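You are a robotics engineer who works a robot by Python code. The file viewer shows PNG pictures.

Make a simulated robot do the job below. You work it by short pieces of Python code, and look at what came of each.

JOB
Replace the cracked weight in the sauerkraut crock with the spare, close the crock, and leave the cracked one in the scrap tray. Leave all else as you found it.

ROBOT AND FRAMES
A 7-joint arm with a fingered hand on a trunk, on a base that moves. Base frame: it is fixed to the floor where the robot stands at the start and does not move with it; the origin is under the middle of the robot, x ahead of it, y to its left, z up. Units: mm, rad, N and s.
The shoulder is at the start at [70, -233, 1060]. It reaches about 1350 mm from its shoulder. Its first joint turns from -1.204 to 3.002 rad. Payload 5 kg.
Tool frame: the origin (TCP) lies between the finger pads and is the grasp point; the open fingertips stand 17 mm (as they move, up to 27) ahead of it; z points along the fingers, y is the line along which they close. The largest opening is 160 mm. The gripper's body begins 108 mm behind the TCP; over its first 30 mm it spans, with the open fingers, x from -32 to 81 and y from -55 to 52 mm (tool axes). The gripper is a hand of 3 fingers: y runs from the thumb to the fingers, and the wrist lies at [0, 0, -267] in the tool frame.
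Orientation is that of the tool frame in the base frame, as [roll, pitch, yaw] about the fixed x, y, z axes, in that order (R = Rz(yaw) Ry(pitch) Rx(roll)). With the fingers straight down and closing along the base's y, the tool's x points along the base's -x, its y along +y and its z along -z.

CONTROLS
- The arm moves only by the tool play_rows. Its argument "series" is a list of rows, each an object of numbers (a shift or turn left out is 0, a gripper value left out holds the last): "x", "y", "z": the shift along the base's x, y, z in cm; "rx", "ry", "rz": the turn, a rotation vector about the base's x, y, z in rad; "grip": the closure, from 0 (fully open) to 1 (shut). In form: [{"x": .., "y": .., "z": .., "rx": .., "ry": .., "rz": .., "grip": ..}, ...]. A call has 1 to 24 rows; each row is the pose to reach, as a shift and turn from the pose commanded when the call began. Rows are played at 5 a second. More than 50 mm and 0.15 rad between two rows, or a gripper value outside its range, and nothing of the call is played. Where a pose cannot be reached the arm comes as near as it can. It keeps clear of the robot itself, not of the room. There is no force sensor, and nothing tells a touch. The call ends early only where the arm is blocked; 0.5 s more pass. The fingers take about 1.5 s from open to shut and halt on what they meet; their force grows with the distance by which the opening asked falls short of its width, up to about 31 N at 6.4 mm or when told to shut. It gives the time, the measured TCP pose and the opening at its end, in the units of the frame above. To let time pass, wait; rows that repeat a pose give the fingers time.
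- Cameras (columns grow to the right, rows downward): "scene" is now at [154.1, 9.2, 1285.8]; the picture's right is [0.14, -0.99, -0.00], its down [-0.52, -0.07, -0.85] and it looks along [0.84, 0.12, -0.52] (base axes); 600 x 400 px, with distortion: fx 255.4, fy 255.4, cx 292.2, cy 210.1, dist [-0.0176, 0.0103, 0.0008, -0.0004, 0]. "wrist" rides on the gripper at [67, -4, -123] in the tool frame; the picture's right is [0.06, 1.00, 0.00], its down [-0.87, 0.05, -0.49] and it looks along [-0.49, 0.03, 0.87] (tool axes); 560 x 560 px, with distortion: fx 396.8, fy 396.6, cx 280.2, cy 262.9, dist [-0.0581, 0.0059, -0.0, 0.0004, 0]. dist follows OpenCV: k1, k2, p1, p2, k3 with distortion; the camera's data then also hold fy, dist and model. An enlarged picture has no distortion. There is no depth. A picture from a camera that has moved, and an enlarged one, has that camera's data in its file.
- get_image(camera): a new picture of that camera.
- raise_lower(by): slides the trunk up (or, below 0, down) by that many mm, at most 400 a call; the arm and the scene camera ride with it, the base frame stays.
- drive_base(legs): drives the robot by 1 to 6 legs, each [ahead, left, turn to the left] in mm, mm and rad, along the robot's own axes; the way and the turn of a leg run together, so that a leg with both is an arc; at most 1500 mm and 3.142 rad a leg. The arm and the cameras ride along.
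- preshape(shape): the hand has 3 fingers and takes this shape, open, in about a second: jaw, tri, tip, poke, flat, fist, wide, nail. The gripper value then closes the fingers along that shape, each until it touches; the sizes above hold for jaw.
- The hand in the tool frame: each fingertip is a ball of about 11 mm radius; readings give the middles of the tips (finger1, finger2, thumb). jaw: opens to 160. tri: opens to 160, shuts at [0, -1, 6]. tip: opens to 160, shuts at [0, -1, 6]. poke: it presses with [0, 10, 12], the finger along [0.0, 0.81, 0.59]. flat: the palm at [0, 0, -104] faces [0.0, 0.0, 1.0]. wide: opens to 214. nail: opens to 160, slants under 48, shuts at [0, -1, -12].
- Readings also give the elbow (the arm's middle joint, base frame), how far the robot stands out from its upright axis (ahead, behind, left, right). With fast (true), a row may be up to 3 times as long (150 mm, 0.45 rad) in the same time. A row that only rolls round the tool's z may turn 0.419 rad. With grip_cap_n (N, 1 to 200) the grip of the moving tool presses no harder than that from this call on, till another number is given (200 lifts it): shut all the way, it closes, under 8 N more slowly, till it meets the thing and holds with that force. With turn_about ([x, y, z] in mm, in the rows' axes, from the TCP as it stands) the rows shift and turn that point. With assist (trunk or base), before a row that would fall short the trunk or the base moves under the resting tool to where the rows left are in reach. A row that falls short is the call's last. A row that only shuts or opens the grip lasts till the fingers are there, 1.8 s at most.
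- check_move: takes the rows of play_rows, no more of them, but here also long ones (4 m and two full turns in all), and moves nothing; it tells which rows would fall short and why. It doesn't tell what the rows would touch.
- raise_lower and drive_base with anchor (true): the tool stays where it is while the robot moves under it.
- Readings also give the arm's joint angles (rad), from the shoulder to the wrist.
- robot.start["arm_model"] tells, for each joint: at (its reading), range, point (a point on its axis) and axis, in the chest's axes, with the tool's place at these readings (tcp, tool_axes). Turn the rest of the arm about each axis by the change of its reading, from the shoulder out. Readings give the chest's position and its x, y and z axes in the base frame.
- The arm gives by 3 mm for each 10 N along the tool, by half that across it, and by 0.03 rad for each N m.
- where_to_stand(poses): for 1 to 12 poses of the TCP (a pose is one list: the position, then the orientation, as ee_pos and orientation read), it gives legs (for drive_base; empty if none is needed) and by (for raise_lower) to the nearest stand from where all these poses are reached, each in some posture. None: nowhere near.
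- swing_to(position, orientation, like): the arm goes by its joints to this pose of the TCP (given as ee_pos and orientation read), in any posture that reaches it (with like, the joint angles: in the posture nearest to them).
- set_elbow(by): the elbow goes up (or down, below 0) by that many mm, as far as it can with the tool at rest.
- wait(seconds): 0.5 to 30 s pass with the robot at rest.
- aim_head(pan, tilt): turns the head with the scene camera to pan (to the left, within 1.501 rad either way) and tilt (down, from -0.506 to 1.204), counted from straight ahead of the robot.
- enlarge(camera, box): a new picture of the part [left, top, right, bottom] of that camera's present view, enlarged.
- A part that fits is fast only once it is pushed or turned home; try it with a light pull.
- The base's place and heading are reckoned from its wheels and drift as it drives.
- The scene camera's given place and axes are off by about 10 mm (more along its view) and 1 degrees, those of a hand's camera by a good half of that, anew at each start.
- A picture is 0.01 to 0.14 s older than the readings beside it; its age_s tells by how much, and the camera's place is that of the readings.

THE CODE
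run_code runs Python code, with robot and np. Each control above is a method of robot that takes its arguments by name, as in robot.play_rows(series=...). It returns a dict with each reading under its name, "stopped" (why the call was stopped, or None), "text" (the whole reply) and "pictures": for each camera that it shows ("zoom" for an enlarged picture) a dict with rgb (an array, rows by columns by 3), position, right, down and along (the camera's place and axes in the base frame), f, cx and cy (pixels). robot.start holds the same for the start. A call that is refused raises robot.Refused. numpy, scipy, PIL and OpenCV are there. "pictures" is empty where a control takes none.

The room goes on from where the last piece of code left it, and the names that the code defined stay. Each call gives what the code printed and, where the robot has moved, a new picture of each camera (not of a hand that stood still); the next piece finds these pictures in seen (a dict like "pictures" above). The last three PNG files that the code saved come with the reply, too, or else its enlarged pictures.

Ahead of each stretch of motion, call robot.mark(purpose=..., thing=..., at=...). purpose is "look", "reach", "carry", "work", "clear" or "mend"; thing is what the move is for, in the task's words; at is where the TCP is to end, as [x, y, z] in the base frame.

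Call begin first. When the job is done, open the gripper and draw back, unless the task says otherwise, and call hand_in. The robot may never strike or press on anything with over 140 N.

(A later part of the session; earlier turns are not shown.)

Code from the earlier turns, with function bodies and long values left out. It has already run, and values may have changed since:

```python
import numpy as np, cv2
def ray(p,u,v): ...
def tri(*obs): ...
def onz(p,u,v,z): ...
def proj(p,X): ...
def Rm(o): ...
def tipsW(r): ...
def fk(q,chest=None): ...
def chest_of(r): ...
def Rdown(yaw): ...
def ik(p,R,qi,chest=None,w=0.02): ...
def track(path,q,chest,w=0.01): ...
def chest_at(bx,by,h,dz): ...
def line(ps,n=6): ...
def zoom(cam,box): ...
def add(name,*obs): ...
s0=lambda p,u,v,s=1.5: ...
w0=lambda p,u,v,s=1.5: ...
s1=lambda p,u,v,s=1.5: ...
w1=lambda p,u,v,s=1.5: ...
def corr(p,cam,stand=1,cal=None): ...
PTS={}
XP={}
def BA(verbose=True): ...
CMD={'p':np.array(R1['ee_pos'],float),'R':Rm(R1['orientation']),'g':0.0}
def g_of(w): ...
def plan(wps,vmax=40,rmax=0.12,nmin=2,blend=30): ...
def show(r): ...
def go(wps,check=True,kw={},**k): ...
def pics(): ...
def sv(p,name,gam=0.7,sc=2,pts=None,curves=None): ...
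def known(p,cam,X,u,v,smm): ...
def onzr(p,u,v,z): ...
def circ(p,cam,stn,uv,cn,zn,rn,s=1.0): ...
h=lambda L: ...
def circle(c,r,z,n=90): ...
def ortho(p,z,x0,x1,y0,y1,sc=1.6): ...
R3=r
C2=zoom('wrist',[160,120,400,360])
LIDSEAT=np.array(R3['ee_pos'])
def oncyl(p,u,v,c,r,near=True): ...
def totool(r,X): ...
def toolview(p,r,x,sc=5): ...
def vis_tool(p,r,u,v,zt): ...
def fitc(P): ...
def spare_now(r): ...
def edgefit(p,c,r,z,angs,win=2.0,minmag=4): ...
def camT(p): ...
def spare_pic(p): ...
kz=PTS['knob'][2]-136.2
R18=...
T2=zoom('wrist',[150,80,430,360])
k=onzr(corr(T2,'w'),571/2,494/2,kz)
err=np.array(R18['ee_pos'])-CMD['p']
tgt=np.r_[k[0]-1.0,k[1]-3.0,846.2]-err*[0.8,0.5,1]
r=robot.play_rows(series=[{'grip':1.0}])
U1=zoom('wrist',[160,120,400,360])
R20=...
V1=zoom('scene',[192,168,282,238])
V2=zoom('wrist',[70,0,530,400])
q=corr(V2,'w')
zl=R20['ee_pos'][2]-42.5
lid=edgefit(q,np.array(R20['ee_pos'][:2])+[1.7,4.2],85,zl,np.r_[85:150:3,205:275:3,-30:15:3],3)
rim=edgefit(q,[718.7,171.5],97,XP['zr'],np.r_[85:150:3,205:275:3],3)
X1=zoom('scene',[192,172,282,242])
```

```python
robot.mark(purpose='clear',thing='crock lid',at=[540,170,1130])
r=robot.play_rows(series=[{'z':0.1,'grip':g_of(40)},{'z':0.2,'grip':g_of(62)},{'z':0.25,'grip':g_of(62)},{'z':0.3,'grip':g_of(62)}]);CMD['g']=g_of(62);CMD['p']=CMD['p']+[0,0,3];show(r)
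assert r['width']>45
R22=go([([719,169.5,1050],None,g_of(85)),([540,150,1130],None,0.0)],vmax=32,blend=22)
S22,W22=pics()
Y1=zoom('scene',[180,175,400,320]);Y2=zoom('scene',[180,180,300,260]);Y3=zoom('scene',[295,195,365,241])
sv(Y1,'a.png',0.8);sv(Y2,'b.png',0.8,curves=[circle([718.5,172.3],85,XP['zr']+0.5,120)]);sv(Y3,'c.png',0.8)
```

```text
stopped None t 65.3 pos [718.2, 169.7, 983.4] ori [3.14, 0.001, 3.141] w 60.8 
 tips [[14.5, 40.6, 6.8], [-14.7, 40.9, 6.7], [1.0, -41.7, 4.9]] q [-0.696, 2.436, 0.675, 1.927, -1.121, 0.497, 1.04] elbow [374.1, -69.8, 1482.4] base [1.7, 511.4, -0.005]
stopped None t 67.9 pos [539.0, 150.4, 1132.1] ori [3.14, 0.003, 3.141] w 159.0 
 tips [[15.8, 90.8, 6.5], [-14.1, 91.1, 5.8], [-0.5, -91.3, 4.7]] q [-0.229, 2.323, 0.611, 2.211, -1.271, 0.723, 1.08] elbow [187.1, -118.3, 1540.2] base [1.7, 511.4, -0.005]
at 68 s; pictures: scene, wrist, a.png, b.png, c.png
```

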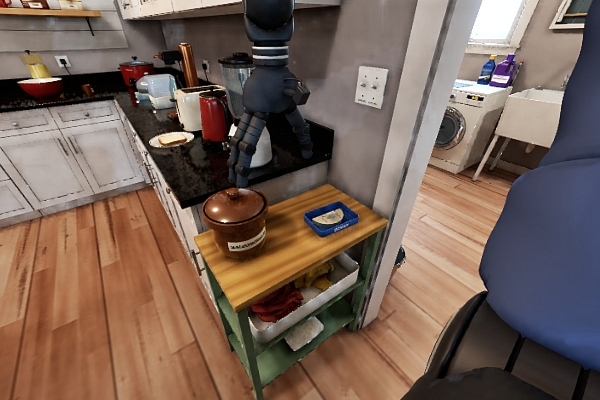

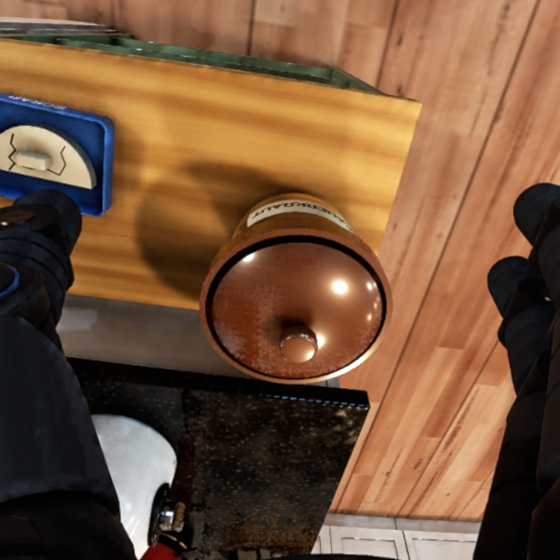

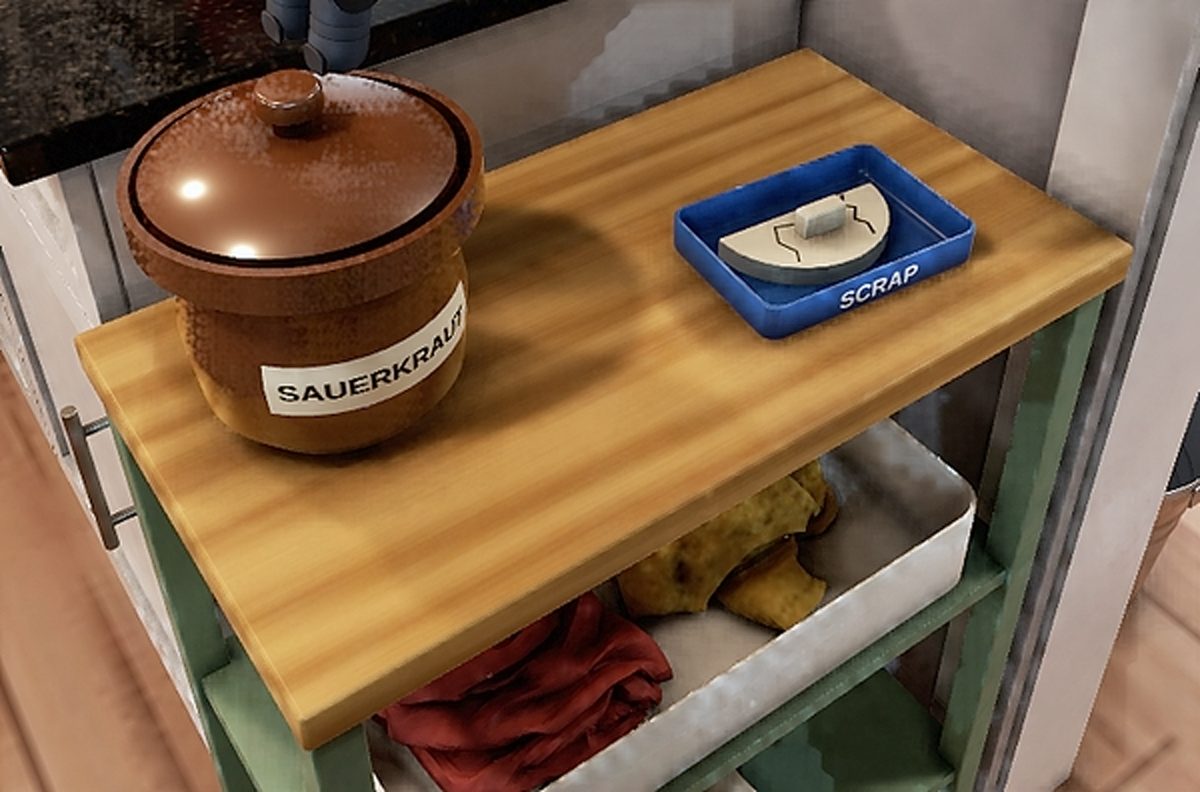

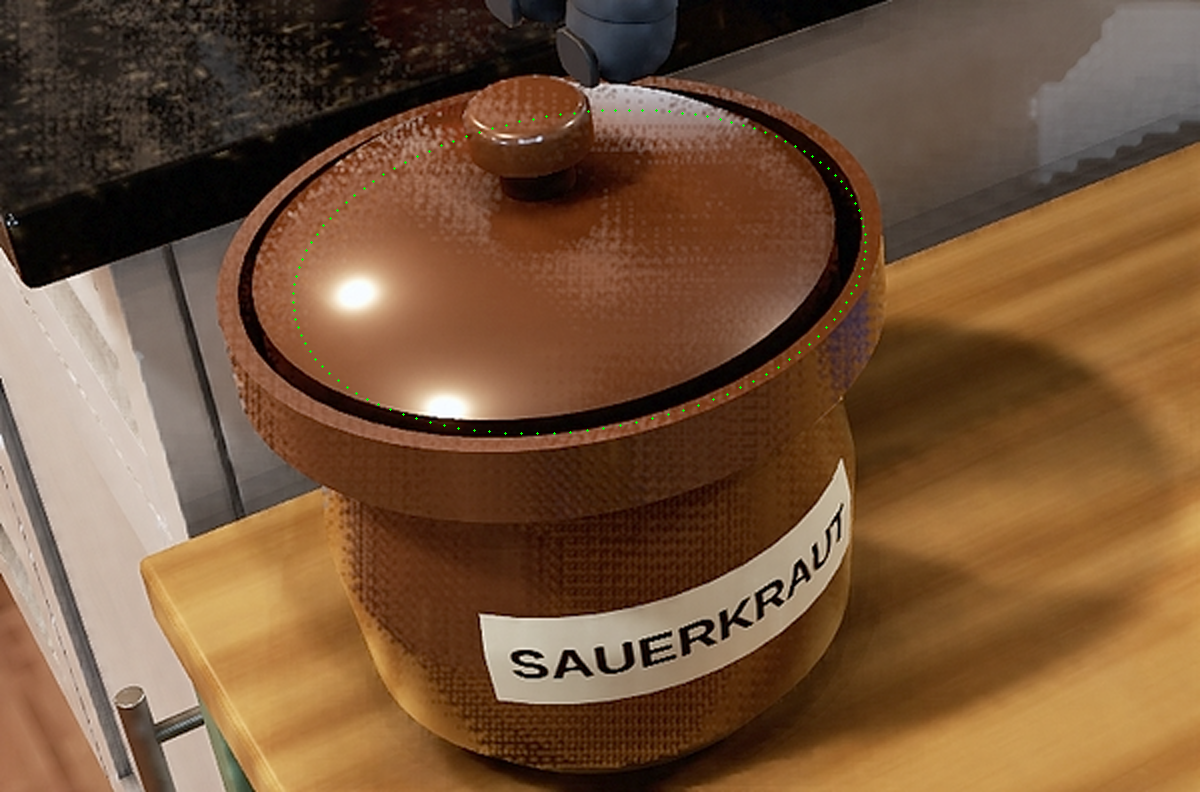

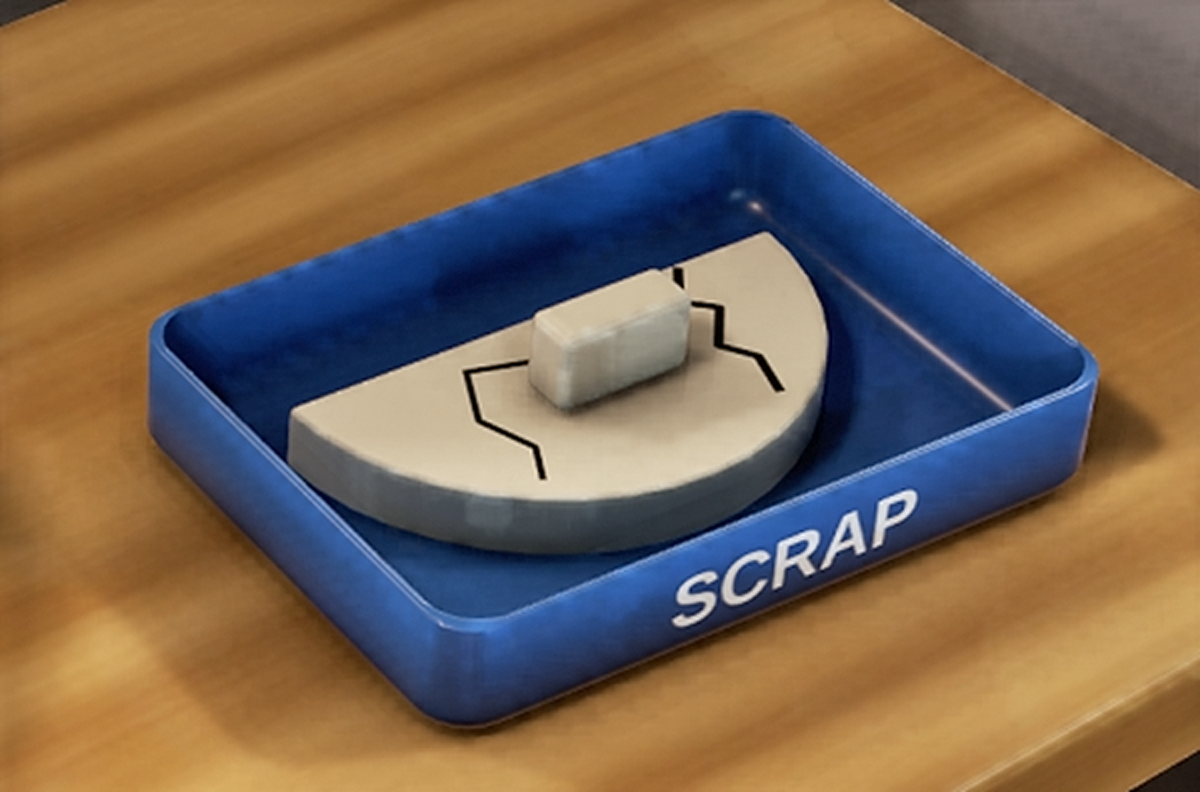

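Request:
hand_in()

```text
Handed in.
```

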